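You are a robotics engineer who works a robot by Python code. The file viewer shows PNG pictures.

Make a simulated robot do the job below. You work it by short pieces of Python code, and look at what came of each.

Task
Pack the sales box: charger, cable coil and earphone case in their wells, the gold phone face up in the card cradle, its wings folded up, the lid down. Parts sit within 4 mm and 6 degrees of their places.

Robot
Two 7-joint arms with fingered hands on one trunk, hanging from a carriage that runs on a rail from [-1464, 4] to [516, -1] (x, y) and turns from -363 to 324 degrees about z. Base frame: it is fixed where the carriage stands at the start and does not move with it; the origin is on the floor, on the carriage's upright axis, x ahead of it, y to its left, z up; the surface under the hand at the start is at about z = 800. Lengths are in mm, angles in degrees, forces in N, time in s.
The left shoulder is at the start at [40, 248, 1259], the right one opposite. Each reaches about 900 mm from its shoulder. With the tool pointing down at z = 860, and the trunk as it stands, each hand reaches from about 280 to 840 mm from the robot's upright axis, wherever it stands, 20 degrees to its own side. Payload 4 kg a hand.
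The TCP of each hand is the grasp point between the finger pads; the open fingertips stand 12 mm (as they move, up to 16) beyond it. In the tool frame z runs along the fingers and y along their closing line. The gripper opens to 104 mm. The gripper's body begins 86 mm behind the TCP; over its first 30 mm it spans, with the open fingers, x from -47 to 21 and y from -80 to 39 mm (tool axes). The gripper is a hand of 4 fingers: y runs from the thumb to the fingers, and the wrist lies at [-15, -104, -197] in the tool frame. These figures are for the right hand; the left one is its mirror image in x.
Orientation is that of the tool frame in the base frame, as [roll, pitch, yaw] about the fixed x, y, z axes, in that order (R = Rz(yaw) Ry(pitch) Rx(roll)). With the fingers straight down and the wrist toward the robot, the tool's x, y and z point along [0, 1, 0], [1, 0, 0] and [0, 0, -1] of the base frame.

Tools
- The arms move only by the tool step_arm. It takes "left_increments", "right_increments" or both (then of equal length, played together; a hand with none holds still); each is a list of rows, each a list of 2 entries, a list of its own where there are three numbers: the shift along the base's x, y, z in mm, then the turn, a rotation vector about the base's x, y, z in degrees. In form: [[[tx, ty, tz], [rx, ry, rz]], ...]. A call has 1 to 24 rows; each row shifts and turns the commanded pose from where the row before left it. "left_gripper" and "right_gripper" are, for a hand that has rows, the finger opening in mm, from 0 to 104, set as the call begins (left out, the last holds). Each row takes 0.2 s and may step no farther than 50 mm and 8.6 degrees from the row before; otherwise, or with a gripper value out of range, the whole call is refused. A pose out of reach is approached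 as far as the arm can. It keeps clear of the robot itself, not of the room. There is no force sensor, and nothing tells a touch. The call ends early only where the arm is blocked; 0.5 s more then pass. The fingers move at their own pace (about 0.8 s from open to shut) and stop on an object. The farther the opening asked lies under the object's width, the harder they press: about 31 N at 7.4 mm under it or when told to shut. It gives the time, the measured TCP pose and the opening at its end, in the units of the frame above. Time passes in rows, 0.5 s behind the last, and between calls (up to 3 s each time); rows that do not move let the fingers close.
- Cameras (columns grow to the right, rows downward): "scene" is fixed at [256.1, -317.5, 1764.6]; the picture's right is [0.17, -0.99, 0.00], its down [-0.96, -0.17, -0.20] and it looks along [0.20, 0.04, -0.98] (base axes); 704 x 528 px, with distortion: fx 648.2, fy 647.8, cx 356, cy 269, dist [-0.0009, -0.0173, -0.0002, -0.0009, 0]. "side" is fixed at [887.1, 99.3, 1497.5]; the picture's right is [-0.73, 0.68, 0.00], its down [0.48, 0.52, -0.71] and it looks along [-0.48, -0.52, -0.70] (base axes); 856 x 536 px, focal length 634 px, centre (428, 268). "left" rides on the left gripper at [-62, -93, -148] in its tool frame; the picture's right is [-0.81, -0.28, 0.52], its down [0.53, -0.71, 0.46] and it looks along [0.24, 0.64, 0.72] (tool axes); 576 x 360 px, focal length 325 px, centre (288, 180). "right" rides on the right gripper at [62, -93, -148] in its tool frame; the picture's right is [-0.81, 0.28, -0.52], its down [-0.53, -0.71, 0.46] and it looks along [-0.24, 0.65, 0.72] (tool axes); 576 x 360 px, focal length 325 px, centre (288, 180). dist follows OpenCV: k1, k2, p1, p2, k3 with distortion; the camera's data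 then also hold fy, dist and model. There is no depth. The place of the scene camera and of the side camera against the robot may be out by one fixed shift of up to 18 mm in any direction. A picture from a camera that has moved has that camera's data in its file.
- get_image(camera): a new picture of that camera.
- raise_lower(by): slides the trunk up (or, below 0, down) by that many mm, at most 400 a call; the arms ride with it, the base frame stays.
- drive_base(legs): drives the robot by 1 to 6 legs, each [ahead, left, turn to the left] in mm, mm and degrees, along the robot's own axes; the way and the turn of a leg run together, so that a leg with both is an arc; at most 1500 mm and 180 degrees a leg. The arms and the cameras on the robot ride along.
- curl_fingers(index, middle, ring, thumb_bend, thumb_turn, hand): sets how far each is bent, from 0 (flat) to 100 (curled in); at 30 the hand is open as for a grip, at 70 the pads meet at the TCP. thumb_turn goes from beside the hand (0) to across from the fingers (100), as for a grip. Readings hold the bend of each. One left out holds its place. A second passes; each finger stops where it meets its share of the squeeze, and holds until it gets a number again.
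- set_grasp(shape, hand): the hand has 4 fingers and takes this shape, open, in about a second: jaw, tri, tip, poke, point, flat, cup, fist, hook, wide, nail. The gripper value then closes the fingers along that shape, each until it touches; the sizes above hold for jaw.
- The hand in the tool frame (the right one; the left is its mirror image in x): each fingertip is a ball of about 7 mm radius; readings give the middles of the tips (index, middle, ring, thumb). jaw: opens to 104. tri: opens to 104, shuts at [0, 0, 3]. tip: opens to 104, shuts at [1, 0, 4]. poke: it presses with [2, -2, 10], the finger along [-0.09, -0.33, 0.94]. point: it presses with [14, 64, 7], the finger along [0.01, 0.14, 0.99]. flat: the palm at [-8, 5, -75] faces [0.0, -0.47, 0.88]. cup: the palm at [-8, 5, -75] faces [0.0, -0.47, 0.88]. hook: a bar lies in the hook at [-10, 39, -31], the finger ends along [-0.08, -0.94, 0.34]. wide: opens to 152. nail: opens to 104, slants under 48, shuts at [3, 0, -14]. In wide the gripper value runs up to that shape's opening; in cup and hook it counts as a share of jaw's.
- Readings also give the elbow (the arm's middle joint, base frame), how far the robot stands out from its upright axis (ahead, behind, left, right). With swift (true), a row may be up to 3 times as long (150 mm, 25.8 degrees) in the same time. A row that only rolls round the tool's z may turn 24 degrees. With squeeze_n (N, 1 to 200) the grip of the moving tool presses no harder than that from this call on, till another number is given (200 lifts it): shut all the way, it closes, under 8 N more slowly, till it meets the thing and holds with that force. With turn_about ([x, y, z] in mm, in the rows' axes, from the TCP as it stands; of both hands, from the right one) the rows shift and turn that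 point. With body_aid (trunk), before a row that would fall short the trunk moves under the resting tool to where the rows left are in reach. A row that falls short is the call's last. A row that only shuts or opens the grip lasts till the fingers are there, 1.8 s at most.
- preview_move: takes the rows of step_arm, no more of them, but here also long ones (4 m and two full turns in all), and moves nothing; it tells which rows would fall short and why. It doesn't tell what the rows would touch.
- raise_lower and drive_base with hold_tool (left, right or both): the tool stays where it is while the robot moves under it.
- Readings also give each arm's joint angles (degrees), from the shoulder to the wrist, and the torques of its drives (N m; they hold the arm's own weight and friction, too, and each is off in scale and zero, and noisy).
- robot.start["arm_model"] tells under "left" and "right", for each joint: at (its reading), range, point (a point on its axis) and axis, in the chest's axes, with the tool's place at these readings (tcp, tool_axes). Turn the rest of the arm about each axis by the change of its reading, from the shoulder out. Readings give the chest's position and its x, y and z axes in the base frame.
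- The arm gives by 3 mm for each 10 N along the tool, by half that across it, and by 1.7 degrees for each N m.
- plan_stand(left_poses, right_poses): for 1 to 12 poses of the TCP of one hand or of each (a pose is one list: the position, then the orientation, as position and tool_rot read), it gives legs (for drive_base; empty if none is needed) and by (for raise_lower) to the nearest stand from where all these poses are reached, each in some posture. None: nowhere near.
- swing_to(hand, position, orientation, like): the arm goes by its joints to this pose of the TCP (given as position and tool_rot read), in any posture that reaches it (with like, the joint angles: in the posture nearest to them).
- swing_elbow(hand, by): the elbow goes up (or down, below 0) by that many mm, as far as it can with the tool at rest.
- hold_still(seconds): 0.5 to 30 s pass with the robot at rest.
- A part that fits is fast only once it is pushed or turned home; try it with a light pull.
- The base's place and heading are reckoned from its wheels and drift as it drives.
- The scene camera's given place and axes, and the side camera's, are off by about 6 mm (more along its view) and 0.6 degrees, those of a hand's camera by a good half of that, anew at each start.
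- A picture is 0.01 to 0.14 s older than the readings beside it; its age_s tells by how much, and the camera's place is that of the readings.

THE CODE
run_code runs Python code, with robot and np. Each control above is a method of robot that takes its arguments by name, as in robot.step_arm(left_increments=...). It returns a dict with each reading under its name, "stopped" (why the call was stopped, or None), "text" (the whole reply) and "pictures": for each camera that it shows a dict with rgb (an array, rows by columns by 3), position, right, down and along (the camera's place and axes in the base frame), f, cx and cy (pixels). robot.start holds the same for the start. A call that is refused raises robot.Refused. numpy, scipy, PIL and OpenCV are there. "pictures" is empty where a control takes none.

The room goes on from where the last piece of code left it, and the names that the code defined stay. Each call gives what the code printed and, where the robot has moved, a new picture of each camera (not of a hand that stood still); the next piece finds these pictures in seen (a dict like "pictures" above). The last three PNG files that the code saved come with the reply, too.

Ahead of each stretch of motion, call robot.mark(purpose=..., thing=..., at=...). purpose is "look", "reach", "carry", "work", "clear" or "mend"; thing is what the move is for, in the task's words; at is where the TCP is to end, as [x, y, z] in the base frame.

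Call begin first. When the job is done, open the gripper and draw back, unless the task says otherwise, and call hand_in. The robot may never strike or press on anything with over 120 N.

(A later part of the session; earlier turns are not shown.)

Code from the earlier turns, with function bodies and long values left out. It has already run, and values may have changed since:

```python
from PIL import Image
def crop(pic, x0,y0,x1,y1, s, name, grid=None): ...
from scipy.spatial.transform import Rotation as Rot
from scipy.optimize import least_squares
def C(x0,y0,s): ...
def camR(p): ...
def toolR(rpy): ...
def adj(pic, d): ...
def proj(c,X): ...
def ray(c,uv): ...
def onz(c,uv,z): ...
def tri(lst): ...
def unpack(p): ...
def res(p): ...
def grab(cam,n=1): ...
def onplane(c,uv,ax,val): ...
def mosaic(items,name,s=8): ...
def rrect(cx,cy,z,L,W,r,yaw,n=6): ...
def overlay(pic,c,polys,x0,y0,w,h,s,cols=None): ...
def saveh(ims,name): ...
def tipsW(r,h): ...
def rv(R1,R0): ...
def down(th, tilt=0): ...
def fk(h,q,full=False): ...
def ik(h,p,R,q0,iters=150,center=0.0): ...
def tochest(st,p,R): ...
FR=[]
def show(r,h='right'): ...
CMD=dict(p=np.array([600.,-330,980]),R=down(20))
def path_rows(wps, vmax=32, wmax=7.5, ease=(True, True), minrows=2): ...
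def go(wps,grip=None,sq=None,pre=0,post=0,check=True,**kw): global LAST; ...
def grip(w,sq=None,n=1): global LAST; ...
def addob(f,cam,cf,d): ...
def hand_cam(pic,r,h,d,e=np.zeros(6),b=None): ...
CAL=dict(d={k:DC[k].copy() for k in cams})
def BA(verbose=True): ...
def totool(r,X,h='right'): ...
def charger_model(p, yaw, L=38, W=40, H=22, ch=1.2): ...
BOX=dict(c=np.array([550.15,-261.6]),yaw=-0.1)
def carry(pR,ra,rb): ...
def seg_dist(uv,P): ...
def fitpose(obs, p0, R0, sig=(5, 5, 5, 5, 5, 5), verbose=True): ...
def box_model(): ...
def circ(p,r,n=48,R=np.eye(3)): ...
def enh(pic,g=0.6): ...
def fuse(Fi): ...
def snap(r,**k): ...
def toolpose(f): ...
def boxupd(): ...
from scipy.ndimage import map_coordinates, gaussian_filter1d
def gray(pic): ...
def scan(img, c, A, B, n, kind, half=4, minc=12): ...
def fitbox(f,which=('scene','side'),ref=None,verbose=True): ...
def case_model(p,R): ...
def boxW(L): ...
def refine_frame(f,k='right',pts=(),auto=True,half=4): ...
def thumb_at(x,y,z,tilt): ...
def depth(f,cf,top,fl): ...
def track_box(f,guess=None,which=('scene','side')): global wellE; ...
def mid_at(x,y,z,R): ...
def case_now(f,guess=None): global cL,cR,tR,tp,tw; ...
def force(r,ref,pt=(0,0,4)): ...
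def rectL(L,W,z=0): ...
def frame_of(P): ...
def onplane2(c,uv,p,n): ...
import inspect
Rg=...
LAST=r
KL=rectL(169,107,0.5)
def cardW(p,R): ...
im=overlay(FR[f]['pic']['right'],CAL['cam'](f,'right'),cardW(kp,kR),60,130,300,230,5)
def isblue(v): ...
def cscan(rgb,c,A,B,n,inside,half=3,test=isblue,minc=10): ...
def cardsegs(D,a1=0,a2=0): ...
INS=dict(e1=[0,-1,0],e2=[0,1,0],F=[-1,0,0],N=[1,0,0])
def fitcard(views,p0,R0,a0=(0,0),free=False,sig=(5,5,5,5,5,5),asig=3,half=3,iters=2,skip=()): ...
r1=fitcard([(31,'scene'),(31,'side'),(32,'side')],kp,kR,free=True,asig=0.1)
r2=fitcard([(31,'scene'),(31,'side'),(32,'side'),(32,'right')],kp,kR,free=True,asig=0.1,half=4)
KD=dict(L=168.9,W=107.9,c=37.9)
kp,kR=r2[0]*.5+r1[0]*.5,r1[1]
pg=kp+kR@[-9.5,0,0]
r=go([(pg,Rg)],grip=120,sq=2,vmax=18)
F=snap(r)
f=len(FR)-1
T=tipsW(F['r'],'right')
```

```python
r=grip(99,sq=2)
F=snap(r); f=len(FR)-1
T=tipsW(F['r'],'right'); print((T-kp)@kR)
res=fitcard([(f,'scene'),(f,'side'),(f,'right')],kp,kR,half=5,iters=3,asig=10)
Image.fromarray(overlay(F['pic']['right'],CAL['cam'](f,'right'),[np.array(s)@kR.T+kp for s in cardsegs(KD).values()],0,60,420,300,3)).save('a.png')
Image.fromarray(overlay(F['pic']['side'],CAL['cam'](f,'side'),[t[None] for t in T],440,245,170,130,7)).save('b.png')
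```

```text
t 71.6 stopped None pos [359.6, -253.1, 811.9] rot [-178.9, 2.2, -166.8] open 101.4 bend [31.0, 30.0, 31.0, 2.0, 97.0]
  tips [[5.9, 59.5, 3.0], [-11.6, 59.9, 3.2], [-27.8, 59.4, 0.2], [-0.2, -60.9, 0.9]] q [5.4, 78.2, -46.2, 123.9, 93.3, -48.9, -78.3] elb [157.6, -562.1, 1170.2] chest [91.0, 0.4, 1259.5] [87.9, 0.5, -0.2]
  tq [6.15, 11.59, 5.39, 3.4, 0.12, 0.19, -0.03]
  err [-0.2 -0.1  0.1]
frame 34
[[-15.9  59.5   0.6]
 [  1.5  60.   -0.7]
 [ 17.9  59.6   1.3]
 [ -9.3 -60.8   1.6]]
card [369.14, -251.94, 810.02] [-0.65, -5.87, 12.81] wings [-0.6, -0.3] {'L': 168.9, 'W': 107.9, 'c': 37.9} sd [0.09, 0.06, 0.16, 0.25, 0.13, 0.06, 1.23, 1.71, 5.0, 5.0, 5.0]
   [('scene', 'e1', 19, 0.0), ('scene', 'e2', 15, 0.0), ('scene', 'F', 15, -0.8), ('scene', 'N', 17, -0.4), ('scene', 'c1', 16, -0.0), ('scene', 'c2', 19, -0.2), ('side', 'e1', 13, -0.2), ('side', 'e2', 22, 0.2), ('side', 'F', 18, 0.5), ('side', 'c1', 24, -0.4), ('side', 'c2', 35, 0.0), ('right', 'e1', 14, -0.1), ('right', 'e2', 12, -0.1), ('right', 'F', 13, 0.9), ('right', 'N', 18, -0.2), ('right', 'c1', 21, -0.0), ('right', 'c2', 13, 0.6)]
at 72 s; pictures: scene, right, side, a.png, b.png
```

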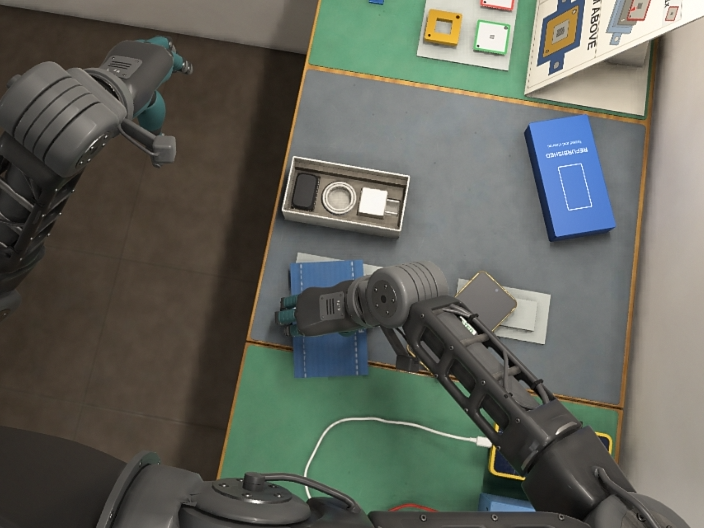

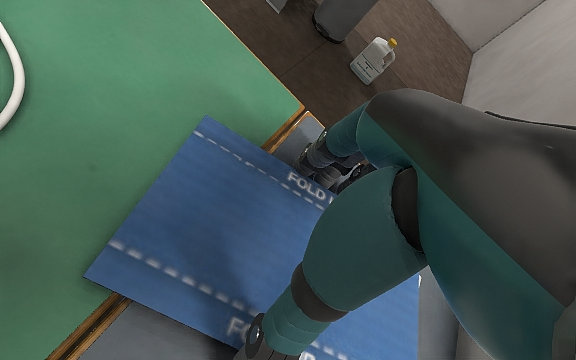

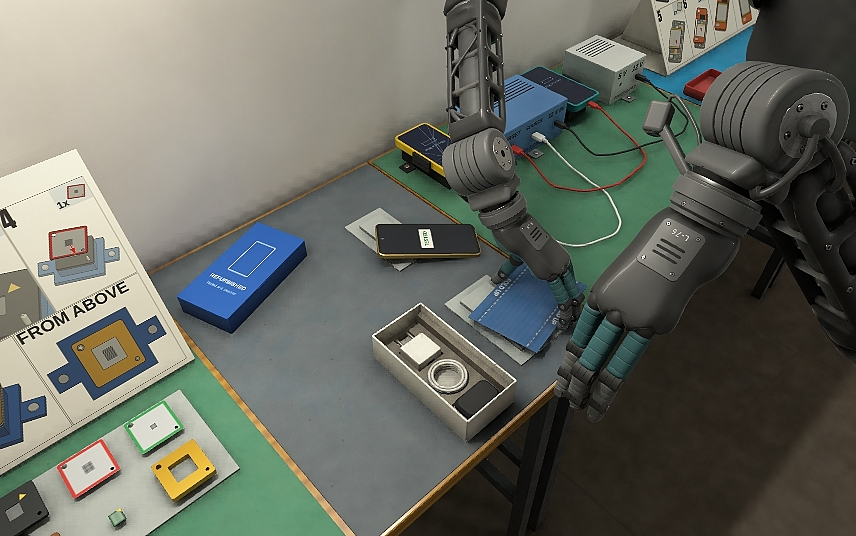

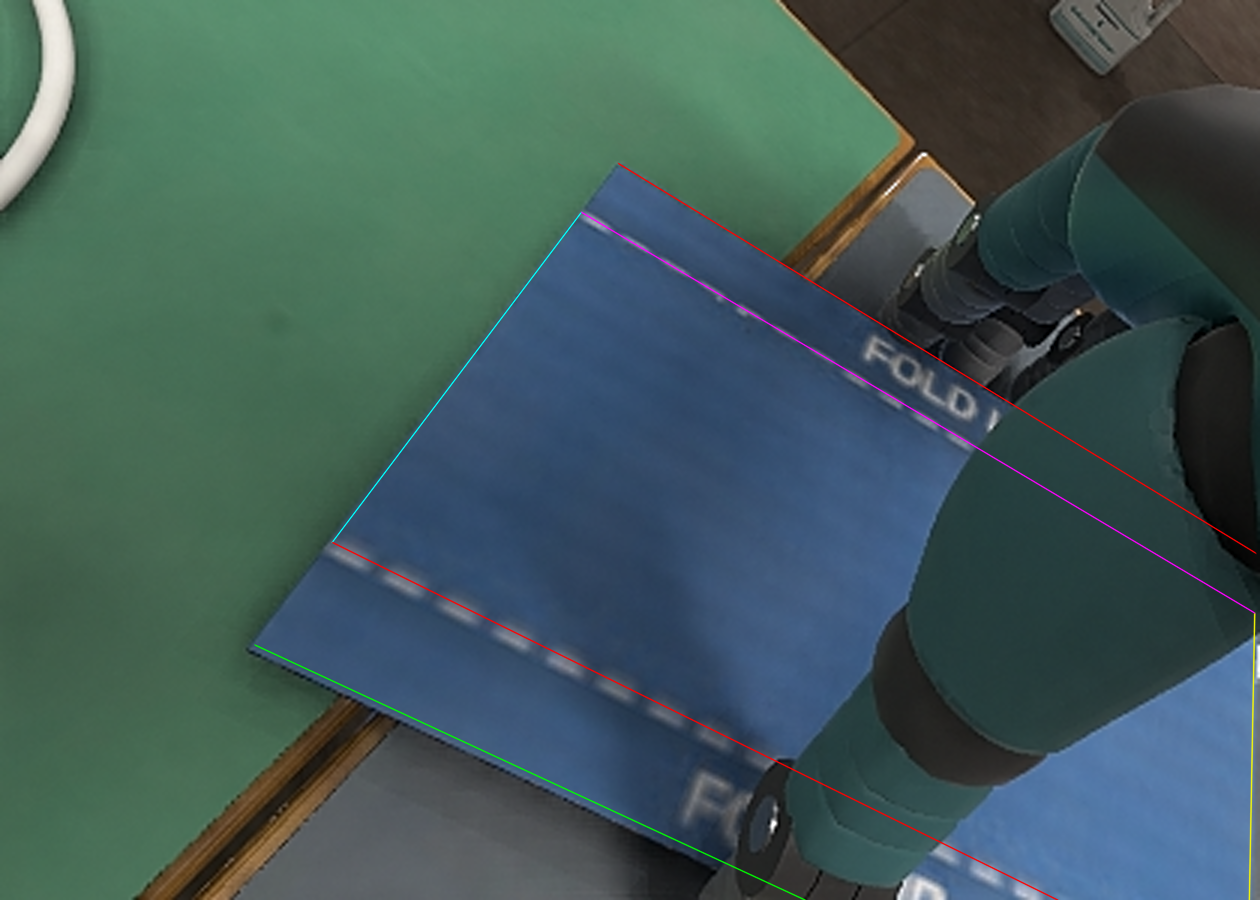

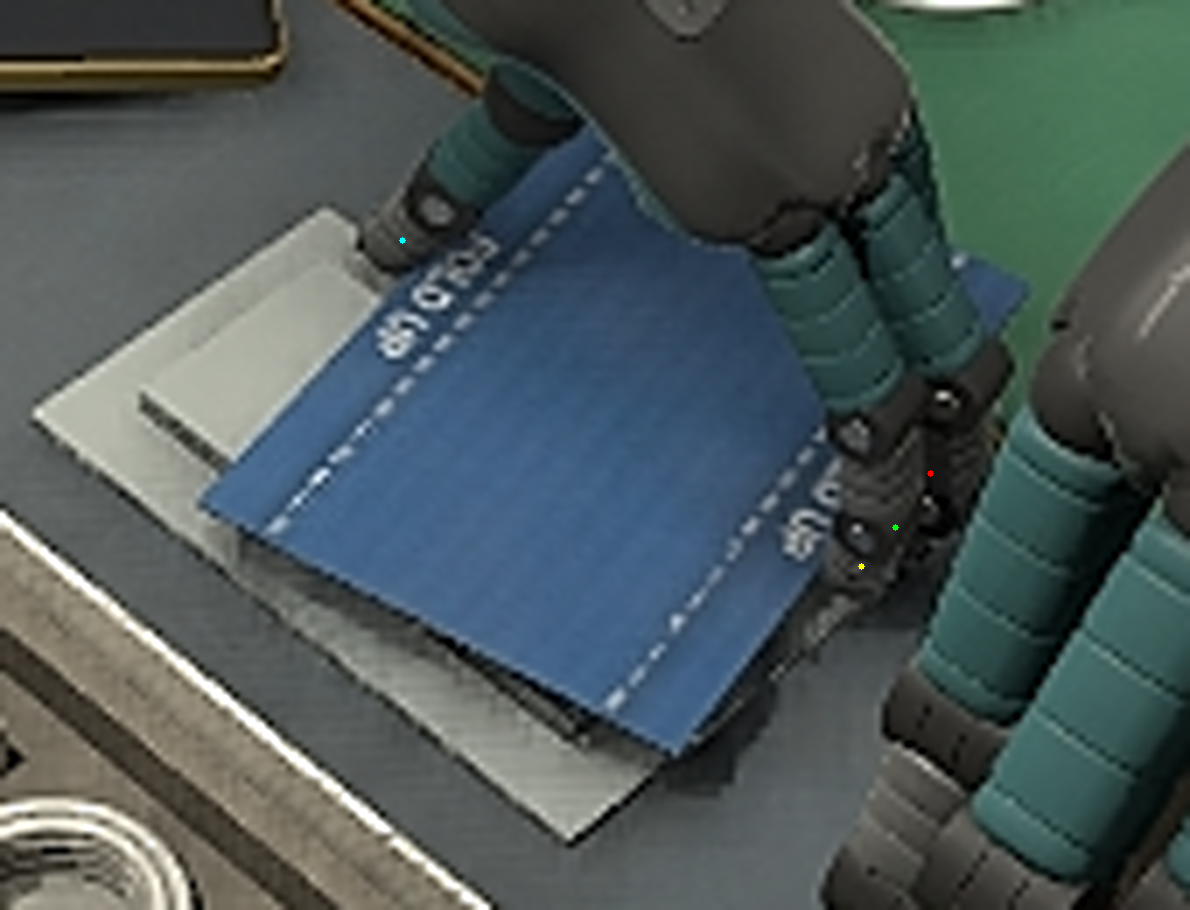

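```python
kp34,kR34=res[0],res[1]
robot.mark(purpose='carry',thing='card cradle',at=[551.5,-236.0,848.0])
r=go([(CMD['p']+[0,0,18],CMD['R'])],vmax=7)
F=snap(r); f=len(FR)-1
g=carry((kp34,kR34),FR[34]['r'],F['r']); print(g[0])
res=fitcard([(f,'scene'),(f,'side'),(f,'right')],*g,half=5,iters=3,asig=10)
Image.fromarray(overlay(F['pic']['right'],CAL['cam'](f,'right'),[np.array(s)@g[1].T+g[0] for s in cardsegs(KD).values()],0,60,460,300,3)).save('a.png')
Image.fromarray(overlay(F['pic']['side'],CAL['cam'](f,'side'),[np.array(s)@g[1].T+g[0] for s in cardsegs(KD).values()],440,235,170,130,7)).save('b.png')
```

```text
rows 5 cmd [ 359.8 -253.   829.8] err [ 0.3 -0.4 -0.5] [-0.05, -0.22, 0.1]
t 72.8 stopped None pos [360.1, -253.4, 829.3] rot [-178.8, 2.2, -166.8] open 97.4 bend [32.0, 32.0, 32.0, 33.0, 98.0]
  tips [[5.7, 55.7, 4.0], [-12.0, 57.5, 3.5], [-28.3, 56.6, 0.4], [0.3, -57.5, 1.6]] q [6.0, 80.4, -45.1, 126.1, 94.7, -49.2, -77.2] elb [158.3, -563.9, 1185.4] chest [91.0, 0.3, 1259.5] [87.9, 0.5, -0.2]
  tq [6.93, 10.93, 5.69, 4.09, 0.49, 0.08, 0.07]
frame 35
[ 369.3 -252.4  827.8]
card [370.61, -255.49, 810.34] [-0.63, -5.6, 13.0] wings [-0.8, 3.0] {'L': 168.9, 'W': 107.9, 'c': 37.9} sd [0.09, 0.06, 0.16, 0.25, 0.14, 0.06, 1.35, 1.7, 5.0, 5.0, 5.0]
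   [('scene', 'e1', 19, 0.4), ('scene', 'e2', 14, -0.1), ('scene', 'F', 14, -0.4), ('scene', 'N', 17, -0.2), ('scene', 'c1', 11, 0.2), ('scene', 'c2', 19, -0.2), ('side', 'e1', 10, 0.0), ('side', 'e2', 24, -0.0), ('side', 'F', 18, 0.4), ('side', 'N', 6, 7.7), ('side', 'c1', 26, -0.3), ('side', 'c2', 38, -0.0), ('right', 'e1', 14, -0.1), ('right', 'e2', 10, 0.0), ('right', 'F', 10, 1.2), ('right', 'N', 18, -0.3), ('right', 'c1', 22, -0.1), ('right', 'c2', 15, 0.2)]
at 73 s; pictures: scene, right, side, a.png, b.png
```

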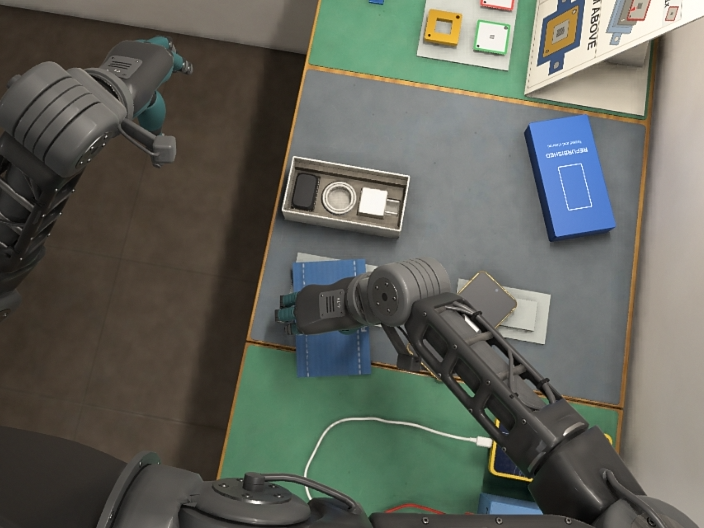

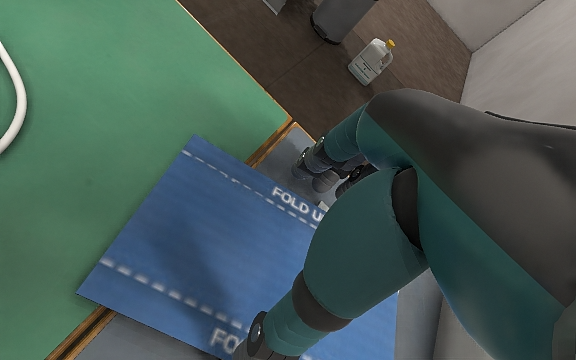

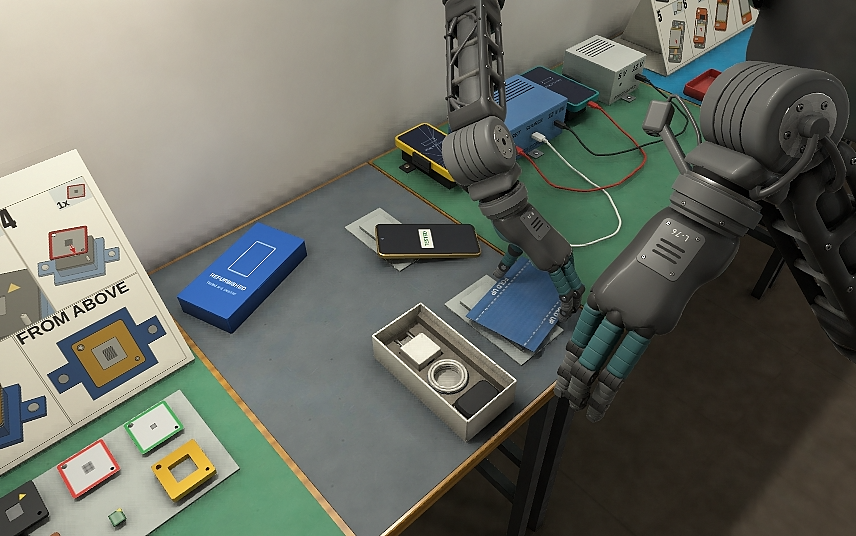

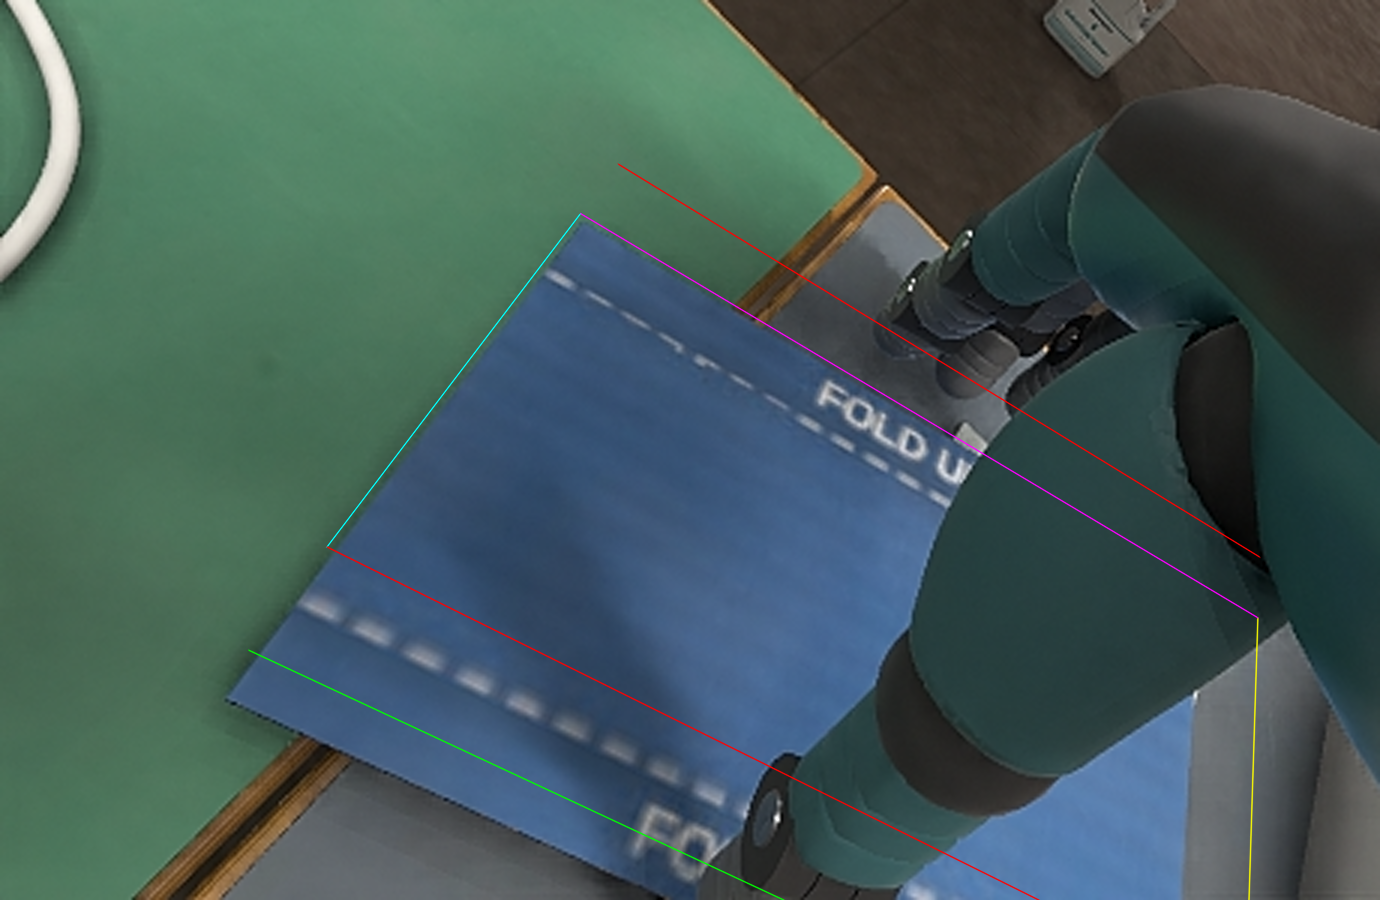

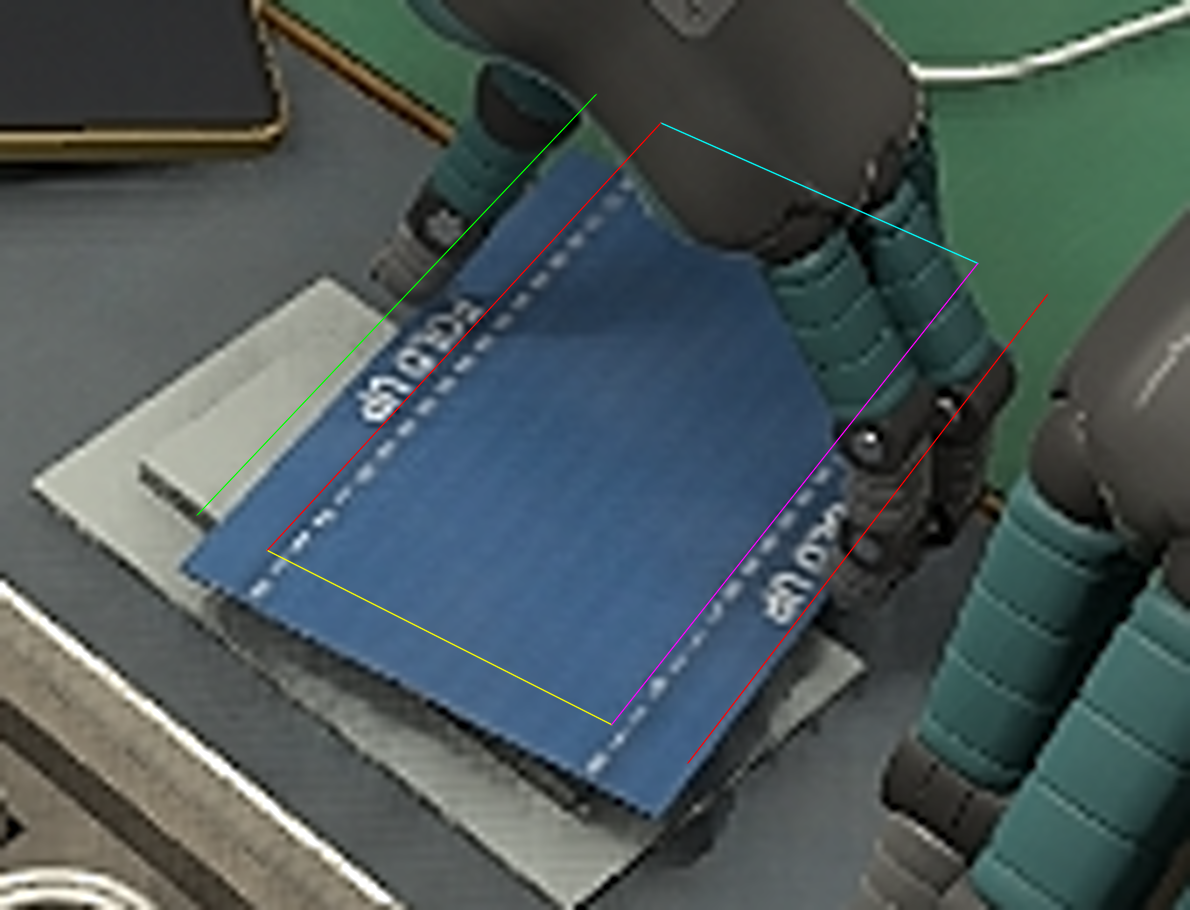

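```python
kp35,kR35=res[0],res[1]
ims=[]
for f in (33,34,35):
    T=tipsW(FR[f]['r'],'right')
    ims.append(overlay(FR[f]['pic']['side'],CAL['cam'](f,'side'),[t[None] for t in T],482,235,50,55,11))
saveh(ims,'a.png')
ims=[]
for f in (33,34,35):
    T=tipsW(FR[f]['r'],'right')
    ims.append(enh(overlay(FR[f]['pic']['right'],CAL['cam'](f,'right'),[t[None] for t in T],215,260,130,100,4)))
saveh(ims,'b.png')
ims=[]
for f in (33,34,35):
    T=tipsW(FR[f]['r'],'right')
    ims.append(enh(overlay(FR[f]['pic']['right'],CAL['cam'](f,'right'),[t[None] for t in T],285,100,90,90,6)))
saveh(ims,'c.png')
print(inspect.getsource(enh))
for i,Fi in enumerate(FR): print(i,Fi['r']['right_shape'],Fi['r']['right_opening'],Fi['r']['right_bend'],Fi['r']['right_fingertips'][0],Fi['r']['right_fingertips'][3])
```

```text
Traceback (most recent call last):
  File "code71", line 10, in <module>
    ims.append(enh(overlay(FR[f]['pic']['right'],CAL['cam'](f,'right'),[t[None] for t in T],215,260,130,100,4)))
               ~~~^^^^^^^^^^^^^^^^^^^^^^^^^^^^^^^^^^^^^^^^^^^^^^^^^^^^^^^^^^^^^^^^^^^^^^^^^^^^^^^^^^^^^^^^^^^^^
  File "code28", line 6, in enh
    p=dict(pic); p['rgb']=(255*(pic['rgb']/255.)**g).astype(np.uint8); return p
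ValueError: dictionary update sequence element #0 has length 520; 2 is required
at 73 s; pictures: a.png
```

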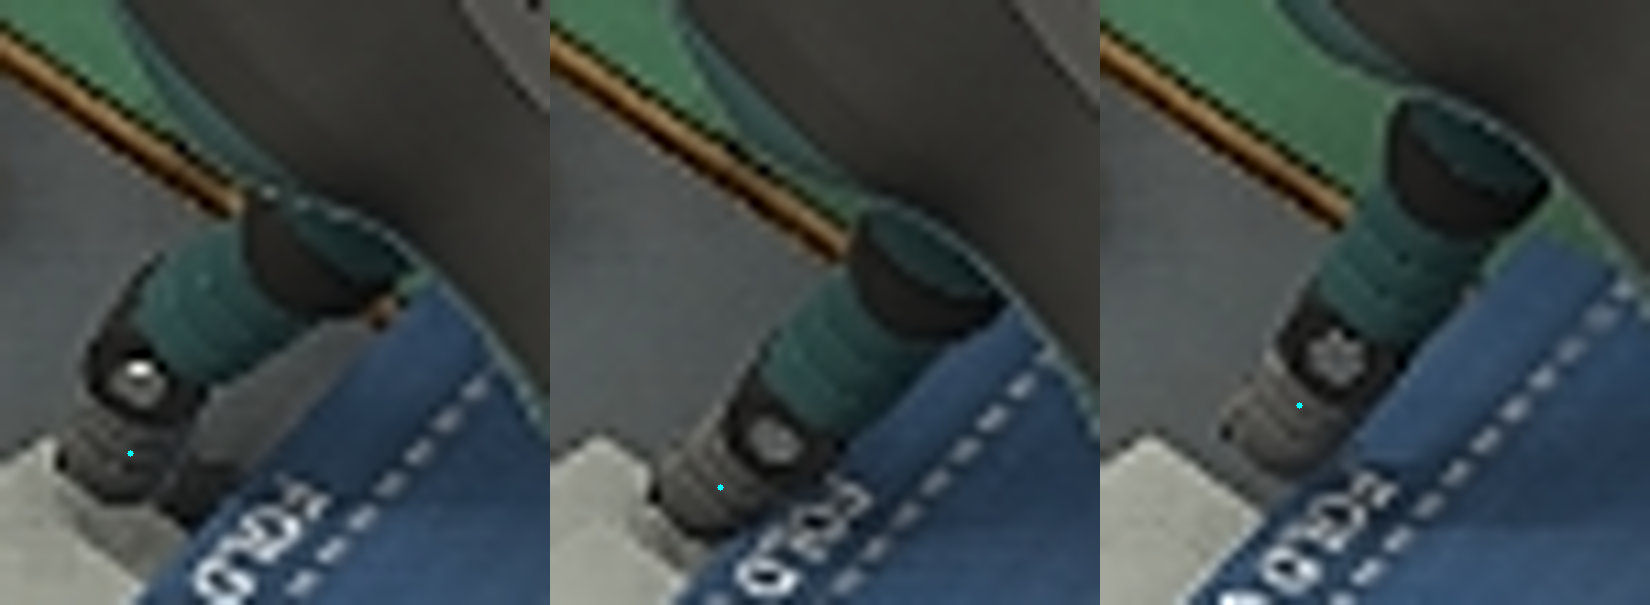

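```python
ims=[]
for f in (33,34,35):
    T=tipsW(FR[f]['r'],'right')
    ims.append(overlay(enh(FR[f]['pic']['right']),CAL['cam'](f,'right'),[t[None] for t in T],215,260,130,100,4))
saveh(ims,'b.png')
ims=[]
for f in (33,34,35):
    T=tipsW(FR[f]['r'],'right')
    ims.append(overlay(enh(FR[f]['pic']['right']),CAL['cam'](f,'right'),[t[None] for t in T],285,100,90,90,6))
saveh(ims,'c.png')
ims=[]
for f,(x0,y0) in ((32,(478,215)),(32,(560,235)),(34,(545,270))):
    T=tipsW(FR[f]['r'],'right')
    ims.append(overlay(enh(FR[f]['pic']['side']),CAL['cam'](f,'side'),[t[None] for t in T],x0,y0,50,70,11))
saveh(ims,'a.png')
for i,Fi in enumerate(FR): print(i,Fi['r']['right_shape'],Fi['r']['right_opening'],Fi['r']['right_bend'],Fi['r']['right_fingertips'][0],Fi['r']['right_fingertips'][3])
```

```text
0 jaw 103.5 [30.0, 30.0, 30.0, 30.0, 97.0] [6.6, 58.6, 3.4] [-0.2, -59.4, 1.9]
1 tri 102.2 [31.0, 30.0, 92.0, 30.0, 97.0] [8.5, 57.2, 2.4] [-0.2, -59.4, 1.9]
2 tri 102.2 [31.0, 30.0, 95.0, 30.0, 97.0] [8.5, 57.2, 2.4] [0.3, -60.2, 2.0]
3 tri 55.3 [49.0, 48.0, 95.0, 49.0, 100.0] [8.6, 34.8, 3.8] [-0.4, -36.1, 3.3]
4 tri 36.0 [57.0, 57.0, 99.0, 56.0, 100.0] [8.7, 24.1, 4.2] [0.0, -26.6, 3.0]
5 tri 35.8 [57.0, 57.0, 100.0, 56.0, 100.0] [8.7, 24.1, 4.2] [0.0, -26.6, 3.0]
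6 tri 35.8 [57.0, 57.0, 100.0, 56.0, 100.0] [8.7, 24.1, 4.2] [0.0, -26.6, 3.0]
7 tip 98.4 [31.0, 91.0, 95.0, 33.0, 97.0] [1.8, 57.6, 3.2] [-0.2, -58.5, 1.6]
8 tip 46.2 [53.0, 96.0, 98.0, 51.0, 100.0] [0.1, 29.3, 4.1] [0.2, -33.3, 2.7]
9 tip 45.8 [53.0, 100.0, 100.0, 51.0, 100.0] [0.1, 29.3, 4.1] [0.2, -33.3, 2.7]
10 tip 45.8 [53.0, 100.0, 100.0, 51.0, 100.0] [0.1, 29.3, 4.1] [0.2, -33.3, 2.7]
11 tip 45.8 [53.0, 100.0, 100.0, 51.0, 100.0] [0.1, 29.3, 4.1] [0.2, -33.3, 2.7]
12 tip 55.4 [49.0, 93.0, 95.0, 49.0, 100.0] [-0.1, 33.8, 3.9] [0.1, -36.5, 2.5]
13 tip 28.1 [58.0, 96.0, 98.0, 59.0, 100.0] [-0.8, 20.5, 3.9] [-0.1, -23.3, 3.0]
14 tip 27.4 [58.0, 100.0, 100.0, 59.0, 100.0] [-0.7, 20.6, 4.8] [-0.1, -23.3, 3.0]
15 tip 25.8 [59.0, 100.0, 100.0, 59.0, 100.0] [0.5, 20.7, 3.9] [-0.8, -22.9, 2.9]
16 fingers 37.6 [58.0, 100.0, 100.0, 54.0, 100.0] [0.5, 20.7, 3.9] [-2.2, -30.7, 2.8]
17 fingers 36.3 [58.0, 100.0, 100.0, 54.0, 100.0] [0.5, 20.7, 3.9] [-1.9, -29.4, 2.7]
18 fingers 39.7 [58.0, 100.0, 100.0, 53.0, 100.0] [0.5, 20.7, 3.9] [-1.2, -33.3, 2.5]
19 fingers 36.2 [58.0, 100.0, 100.0, 54.0, 100.0] [0.5, 20.7, 3.9] [-0.8, -30.0, 3.2]
20 fingers 37.4 [58.0, 100.0, 100.0, 54.0, 100.0] [0.5, 20.7, 3.9] [-1.0, -30.8, 2.8]
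21 fingers 36.6 [58.0, 100.0, 100.0, 54.0, 100.0] [0.5, 20.7, 3.9] [-1.0, -30.8, 2.8]
22 fingers 35.3 [58.0, 100.0, 100.0, 57.0, 100.0] [0.5, 20.7, 3.9] [0.9, -28.1, 3.3]
23 tip 9.3 [67.0, 93.0, 95.0, 66.0, 100.0] [1.1, 10.0, 4.3] [0.6, -13.5, 2.8]
24 tip 0.3 [68.0, 93.0, 95.0, 71.0, 100.0] [0.4, 5.8, 3.9] [0.2, -7.0, 2.9]
25 fingers 8.1 [66.0, 93.0, 95.0, 65.0, 100.0] [1.0, 7.3, 4.5] [-1.9, -14.8, 3.1]
26 fingers 7.2 [62.0, 93.0, 95.0, 68.0, 100.0] [0.7, 11.6, 6.5] [-0.2, -11.7, 3.1]
27 fingers 6.7 [63.0, 93.0, 95.0, 68.0, 100.0] [1.2, 9.7, 5.6] [-0.2, -11.7, 3.1]
28 tip 0.1 [67.0, 95.0, 97.0, 69.0, 100.0] [0.4, 6.7, 4.7] [0.2, -7.6, 2.5]
29 fingers 11.3 [60.0, 95.0, 97.0, 65.0, 100.0] [3.2, 12.3, 6.0] [1.0, -13.1, 3.4]
30 tip 6.6 [71.0, 95.0, 97.0, 67.0, 100.0] [2.5, 4.7, 2.7] [1.0, -6.9, 1.2]
31 tip 0.7 [67.0, 93.0, 95.0, 70.0, 100.0] [0.9, 7.4, 3.4] [-0.3, -8.5, 4.2]
32 wide 147.3 [16.0, 17.0, 17.0, 0.0, 100.0] [5.0, 80.2, -13.5] [-2.3, -80.4, -11.8]
33 wide 121.7 [27.0, 26.0, 25.0, 0.0, 99.0] [6.2, 65.8, -1.5] [-0.2, -67.7, -2.3]
34 wide 101.4 [31.0, 30.0, 31.0, 2.0, 97.0] [5.9, 59.5, 3.0] [-0.2, -60.9, 0.9]
35 wide 97.4 [32.0, 32.0, 32.0, 33.0, 98.0] [5.7, 55.7, 4.0] [0.3, -57.5, 1.6]
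at 73 s; pictures: b.png, c.png, a.png
```

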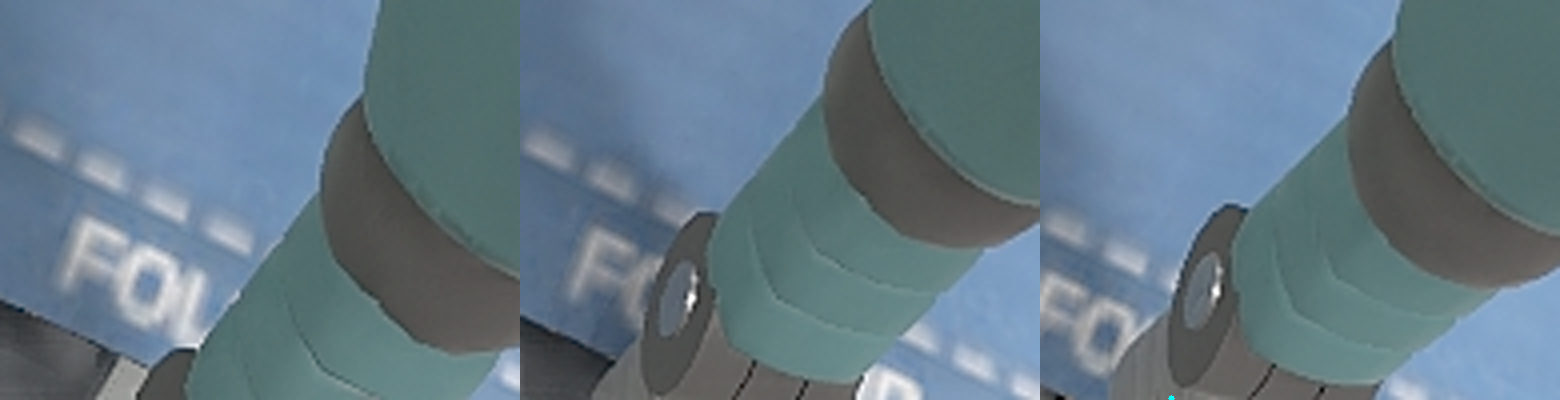

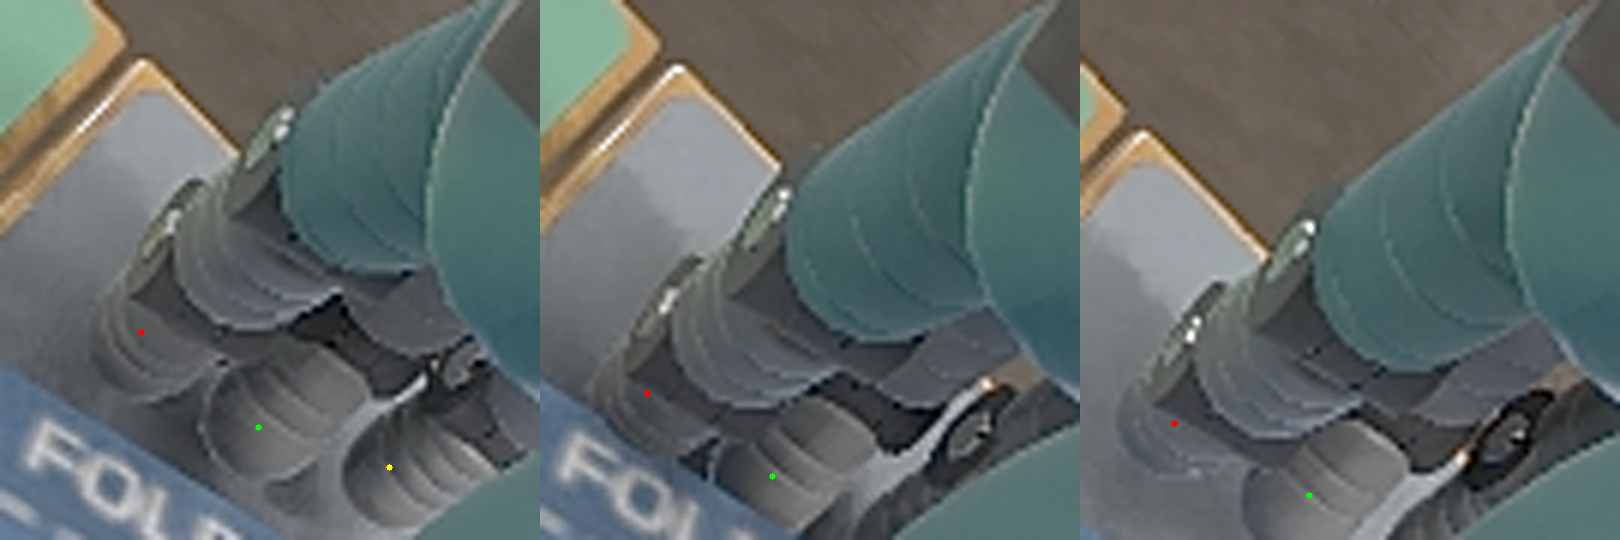

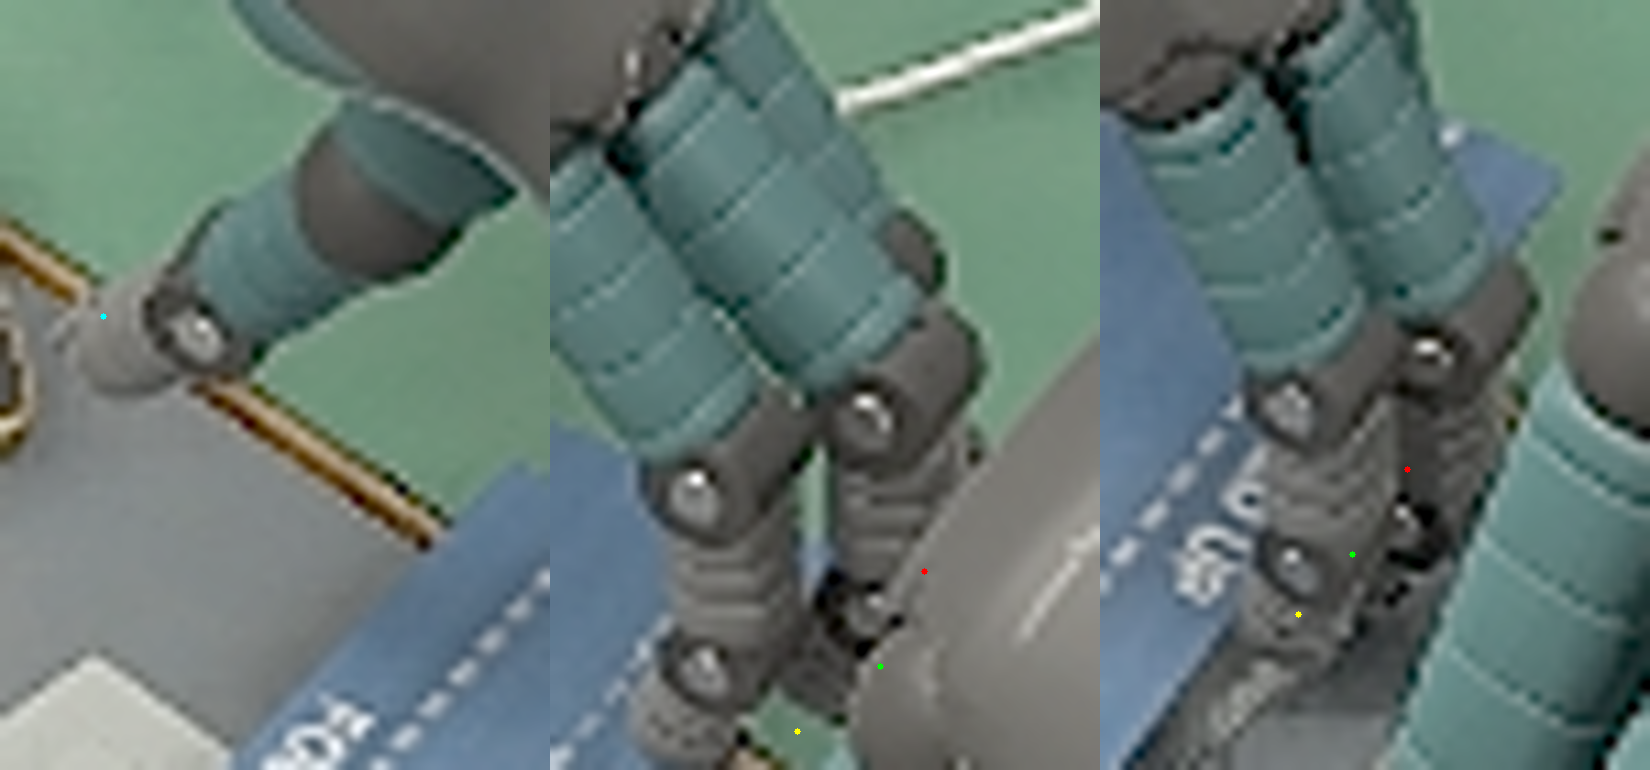

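```python
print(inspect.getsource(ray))
def pin(f,k,uv,xt):
    c=CAL['cam'](f,k); r=FR[f]['r']; R=toolR(r['right_tool_rot']); P=np.array(r['right_position'])
    o=np.array(c['position']); d=ray(c,uv); d=d[1] if isinstance(d,tuple) else d
    ol=(o-P)@R; dl=d@R; return ol+dl*(xt-ol[0])/dl[0]
def rep(f,k,uv,xt,i):
    X=pin(f,k,uv,xt); T=np.array(FR[f]['r']['right_fingertips'][i]); d=T-X
    print(f,k,i,'pin',X.round(1),'tip',T,'len',np.hypot(d[1],d[2]).round(1),'outward slant',np.degrees(np.arctan2(d[1]*np.sign(T[1]),d[2])).round(0))
for xt in (-8,-10):
    rep(33,'side',C(482,235,11)(140,378),xt,3); rep(34,'side',C(482,235,11)(223,440),xt,3); rep(35,'side',C(482,235,11)(238,355),xt,3); rep(32,'side',C(478,215,11)(200,335),xt,3)
for xt in (8,10):
    rep(34,'right',C(215,260,4)(158,298),xt,3); rep(35,'right',C(215,260,4)(163,290),xt,3)
rep(34,'side',C(545,270,11)(195,570),-35.5,2); rep(34,'side',C(545,270,11)(190,410),-36,2)
for xt in (13,14.5):
    rep(33,'right',C(285,100,6)(163,235),xt,0); rep(34,'right',C(285,100,6)(118,305),xt,0); rep(35,'right',C(285,100,6)(108,335),xt,0)
```

```text
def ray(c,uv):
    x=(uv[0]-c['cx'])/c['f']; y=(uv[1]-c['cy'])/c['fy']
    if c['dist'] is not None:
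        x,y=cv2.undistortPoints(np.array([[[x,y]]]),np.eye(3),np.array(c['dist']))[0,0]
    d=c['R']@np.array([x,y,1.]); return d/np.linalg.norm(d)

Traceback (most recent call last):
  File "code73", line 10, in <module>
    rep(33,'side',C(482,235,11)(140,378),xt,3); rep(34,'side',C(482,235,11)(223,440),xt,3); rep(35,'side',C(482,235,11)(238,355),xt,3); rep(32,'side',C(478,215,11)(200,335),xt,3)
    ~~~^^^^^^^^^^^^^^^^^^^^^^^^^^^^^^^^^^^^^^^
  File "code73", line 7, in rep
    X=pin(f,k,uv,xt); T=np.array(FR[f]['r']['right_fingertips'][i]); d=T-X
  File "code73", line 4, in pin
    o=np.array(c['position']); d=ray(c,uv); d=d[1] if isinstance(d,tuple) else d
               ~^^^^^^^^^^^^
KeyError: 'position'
at 73 s; pictures: none, as the robot has not moved
```

```python
c=CAL['cam'](34,'side'); print(c.keys())
def pin(f,k,uv,xt):
    c=CAL['cam'](f,k); r=FR[f]['r']; R=toolR(r['right_tool_rot']); P=np.array(r['right_position'])
    o=np.array(c['p']); d=ray(c,uv)
    ol=(o-P)@R; dl=d@R; return ol+dl*(xt-ol[0])/dl[0]
for xt in (-8,-10):
    rep(33,'side',C(482,235,11)(140,378),xt,3); rep(34,'side',C(482,235,11)(223,440),xt,3); rep(35,'side',C(482,235,11)(238,355),xt,3); rep(32,'side',C(478,215,11)(200,335),xt,3)
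for xt in (8,10):
    rep(34,'right',C(215,260,4)(158,298),xt,3); rep(35,'right',C(215,260,4)(163,290),xt,3)
rep(34,'side',C(545,270,11)(195,570),-35.5,2); rep(34,'side',C(545,270,11)(190,410),-36,2)
for xt in (13,14.5):
    rep(33,'right',C(285,100,6)(163,235),xt,0); rep(34,'right',C(285,100,6)(118,305),xt,0); rep(35,'right',C(285,100,6)(108,335),xt,0)
```

```text
dict_keys(['pos', 'R', 'f', 'fy', 'cx', 'cy', 'dist'])
Traceback (most recent call last):
  File "code74", line 7, in <module>
    rep(33,'side',C(482,235,11)(140,378),xt,3); rep(34,'side',C(482,235,11)(223,440),xt,3); rep(35,'side',C(482,235,11)(238,355),xt,3); rep(32,'side',C(478,215,11)(200,335),xt,3)
    ~~~^^^^^^^^^^^^^^^^^^^^^^^^^^^^^^^^^^^^^^^
  File "code73", line 7, in rep
    X=pin(f,k,uv,xt); T=np.array(FR[f]['r']['right_fingertips'][i]); d=T-X
  File "code74", line 4, in pin
    o=np.array(c['p']); d=ray(c,uv)
               ~^^^^^
KeyError: 'p'
at 73 s; pictures: none, as the robot has not moved
```

```python
def pin(f,k,uv,xt):
    c=CAL['cam'](f,k); r=FR[f]['r']; R=toolR(r['right_tool_rot']); P=np.array(r['right_position'])
    o=np.array(c['pos']); d=ray(c,uv)
    ol=(o-P)@R; dl=d@R; return ol+dl*(xt-ol[0])/dl[0]
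for xt in (-8,-10):
    rep(33,'side',C(482,235,11)(140,378),xt,3); rep(34,'side',C(482,235,11)(223,440),xt,3); rep(35,'side',C(482,235,11)(238,355),xt,3); rep(32,'side',C(478,215,11)(200,335),xt,3)
for xt in (8,10):
    rep(34,'right',C(215,260,4)(158,298),xt,3); rep(35,'right',C(215,260,4)(163,290),xt,3)
rep(34,'side',C(545,270,11)(195,570),-35.5,2); rep(34,'side',C(545,270,11)(190,410),-36,2)
for xt in (13,14.5):
    rep(33,'right',C(285,100,6)(163,235),xt,0); rep(34,'right',C(285,100,6)(118,305),xt,0); rep(35,'right',C(285,100,6)(108,335),xt,0)
```

```text
33 side 3 pin [ -8.  -64.3 -24.6] tip [ -0.2 -67.7  -2.3] len 22.5 outward slant 9.0
34 side 3 pin [ -8.  -51.  -19.9] tip [ -0.2 -60.9   0.9] len 23.1 outward slant 25.0
35 side 3 pin [ -8.  -49.6 -18.6] tip [  0.3 -57.5   1.6] len 21.7 outward slant 21.0
32 side 3 pin [ -8.  -63.9 -21.4] tip [ -2.3 -80.4 -11.8] len 19.1 outward slant 60.0
33 side 3 pin [-10.  -63.4 -26.6] tip [ -0.2 -67.7  -2.3] len 24.7 outward slant 10.0
34 side 3 pin [-10.  -50.1 -22. ] tip [ -0.2 -60.9   0.9] len 25.3 outward slant 25.0
35 side 3 pin [-10.  -48.8 -20.6] tip [  0.3 -57.5   1.6] len 23.9 outward slant 21.0
32 side 3 pin [-10.  -63.  -23.4] tip [ -2.3 -80.4 -11.8] len 20.9 outward slant 56.0
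34 right 3 pin [  8.  -51.9 -15.1] tip [ -0.2 -60.9   0.9] len 18.4 outward slant 29.0
35 right 3 pin [  8.  -51.1 -15.7] tip [  0.3 -57.5   1.6] len 18.4 outward slant 20.0
34 right 3 pin [ 10.  -53.2 -20. ] tip [ -0.2 -60.9   0.9] len 22.3 outward slant 20.0
35 right 3 pin [ 10.  -52.5 -20.5] tip [  0.3 -57.5   1.6] len 22.7 outward slant 13.0
34 side 2 pin [-35.5  59.5 -15.5] tip [-27.8  59.4   0.2] len 15.7 outward slant -0.0
34 side 2 pin [-36.   54.  -41.6] tip [-27.8  59.4   0.2] len 42.2 outward slant 7.0
33 right 0 pin [ 13.   64.7 -15.5] tip [ 6.2 65.8 -1.5] len 14.1 outward slant 5.0
34 right 0 pin [ 13.  58. -10.] tip [ 5.9 59.5  3. ] len 13.1 outward slant 6.0
35 right 0 pin [ 13.   53.2 -10.3] tip [ 5.7 55.7  4. ] len 14.6 outward slant 10.0
33 right 0 pin [ 14.5  60.  -19.5] tip [ 6.2 65.8 -1.5] len 18.9 outward slant 18.0
34 right 0 pin [ 14.5  53.5 -14.2] tip [ 5.9 59.5  3. ] len 18.2 outward slant 19.0
35 right 0 pin [ 14.5  48.8 -14.5] tip [ 5.7 55.7  4. ] len 19.7 outward slant 20.0
at 73 s; pictures: none, as the robot has not moved
```

```python
kp,kR=kp35.copy(),kR35.copy(); kp[2]=810.2
ax=np.array([np.cos(np.radians(13.0)),np.sin(np.radians(13.0)),0]); ay=np.array([-ax[1],ax[0],0])
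Rg=down(103.0,-2.8)
pg=kp-22*ax+3.0*ay; pg[2]=811.5
robot.mark(purpose='mend',thing='card cradle',at=[float(pg[0]),float(pg[1]),808.7])
r=go([(pg+[1,0,14],Rg),(pg,Rg)],grip=120,sq=3,vmax=7)
F=snap(r); f=len(FR)-1
T=tipsW(F['r'],'right'); print(T); print((T-kp)@kR)
res=fitcard([(f,'scene'),(f,'side'),(f,'right')],kp,kR,half=4,iters=2,asig=10,skip=[('side','N')])
Image.fromarray(overlay(enh(F['pic']['right']),CAL['cam'](f,'right'),[np.array(s)@kR.T+kp for s in cardsegs(KD).values()],0,60,460,300,3)).save('a.png')
saveh([overlay(F['pic']['side'],CAL['cam'](f,'side'),[t[None] for t in T],482,235,60,55,11),overlay(FR[33]['pic']['side'],CAL['cam'](33,'side'),[t[None] for t in tipsW(FR[33]['r'],'right')],482,235,60,55,11)],'b.png')
```

```text
rows 6 cmd [ 348.5 -257.5  811.5] err [0.3 0.3 1.3] [-0.12, 0.07, 0.1]
t 74.5 stopped None pos [348.8, -257.2, 812.8] rot [177.3, -0.1, -166.9] open 115.5 bend [26.0, 26.0, 25.0, 5.0, 97.0]
  tips [[6.4, 63.0, 0.6], [-10.8, 67.6, -0.5], [-28.4, 67.2, -4.5], [-0.5, -65.9, -2.7]] q [4.0, 79.5, -45.7, 122.0, 101.5, -49.2, -84.6] elb [159.8, -563.8, 1179.2] chest [91.0, 0.4, 1259.5] [87.9, 0.5, -0.2]
  tq [6.28, 10.69, 5.5, 3.94, 0.44, 0.07, 0.06]
frame 36
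[[ 328.7 -197.9  814.9]
 [ 344.4 -189.5  816.2]
 [ 361.7 -186.1  820.1]
 [ 364.8 -321.8  811.9]]
[[-27.3  65.5   8.1]
 [-10.1  70.1   7.8]
 [  7.8  69.5  10. ]
 [-20.3 -63.3   3. ]]
card [370.98, -255.46, 810.07] [-0.74, -5.92, 13.04] wings [-0.5, 1.7] {'L': 168.9, 'W': 107.9, 'c': 37.9} sd [0.09, 0.06, 0.14, 0.23, 0.12, 0.06, 1.27, 1.46, 5.0, 5.0, 5.0]
   [('scene', 'e1', 17, 0.0), ('scene', 'e2', 16, -0.2), ('scene', 'F', 15, -0.8), ('scene', 'N', 17, -0.8), ('scene', 'c1', 13, -0.2), ('scene', 'c2', 19, -0.4), ('side', 'e1', 12, -0.1), ('side', 'e2', 21, 0.2), ('side', 'F', 18, 0.2), ('side', 'c1', 28, -0.1), ('side', 'c2', 30, -0.0), ('right', 'e1', 12, -0.1), ('right', 'e2', 10, 0.3), ('right', 'F', 11, 0.4), ('right', 'N', 18, 0.3), ('right', 'c1', 19, -0.3), ('right', 'c2', 13, 0.3)]
at 74 s; pictures: scene, right, side, a.png, b.png
```

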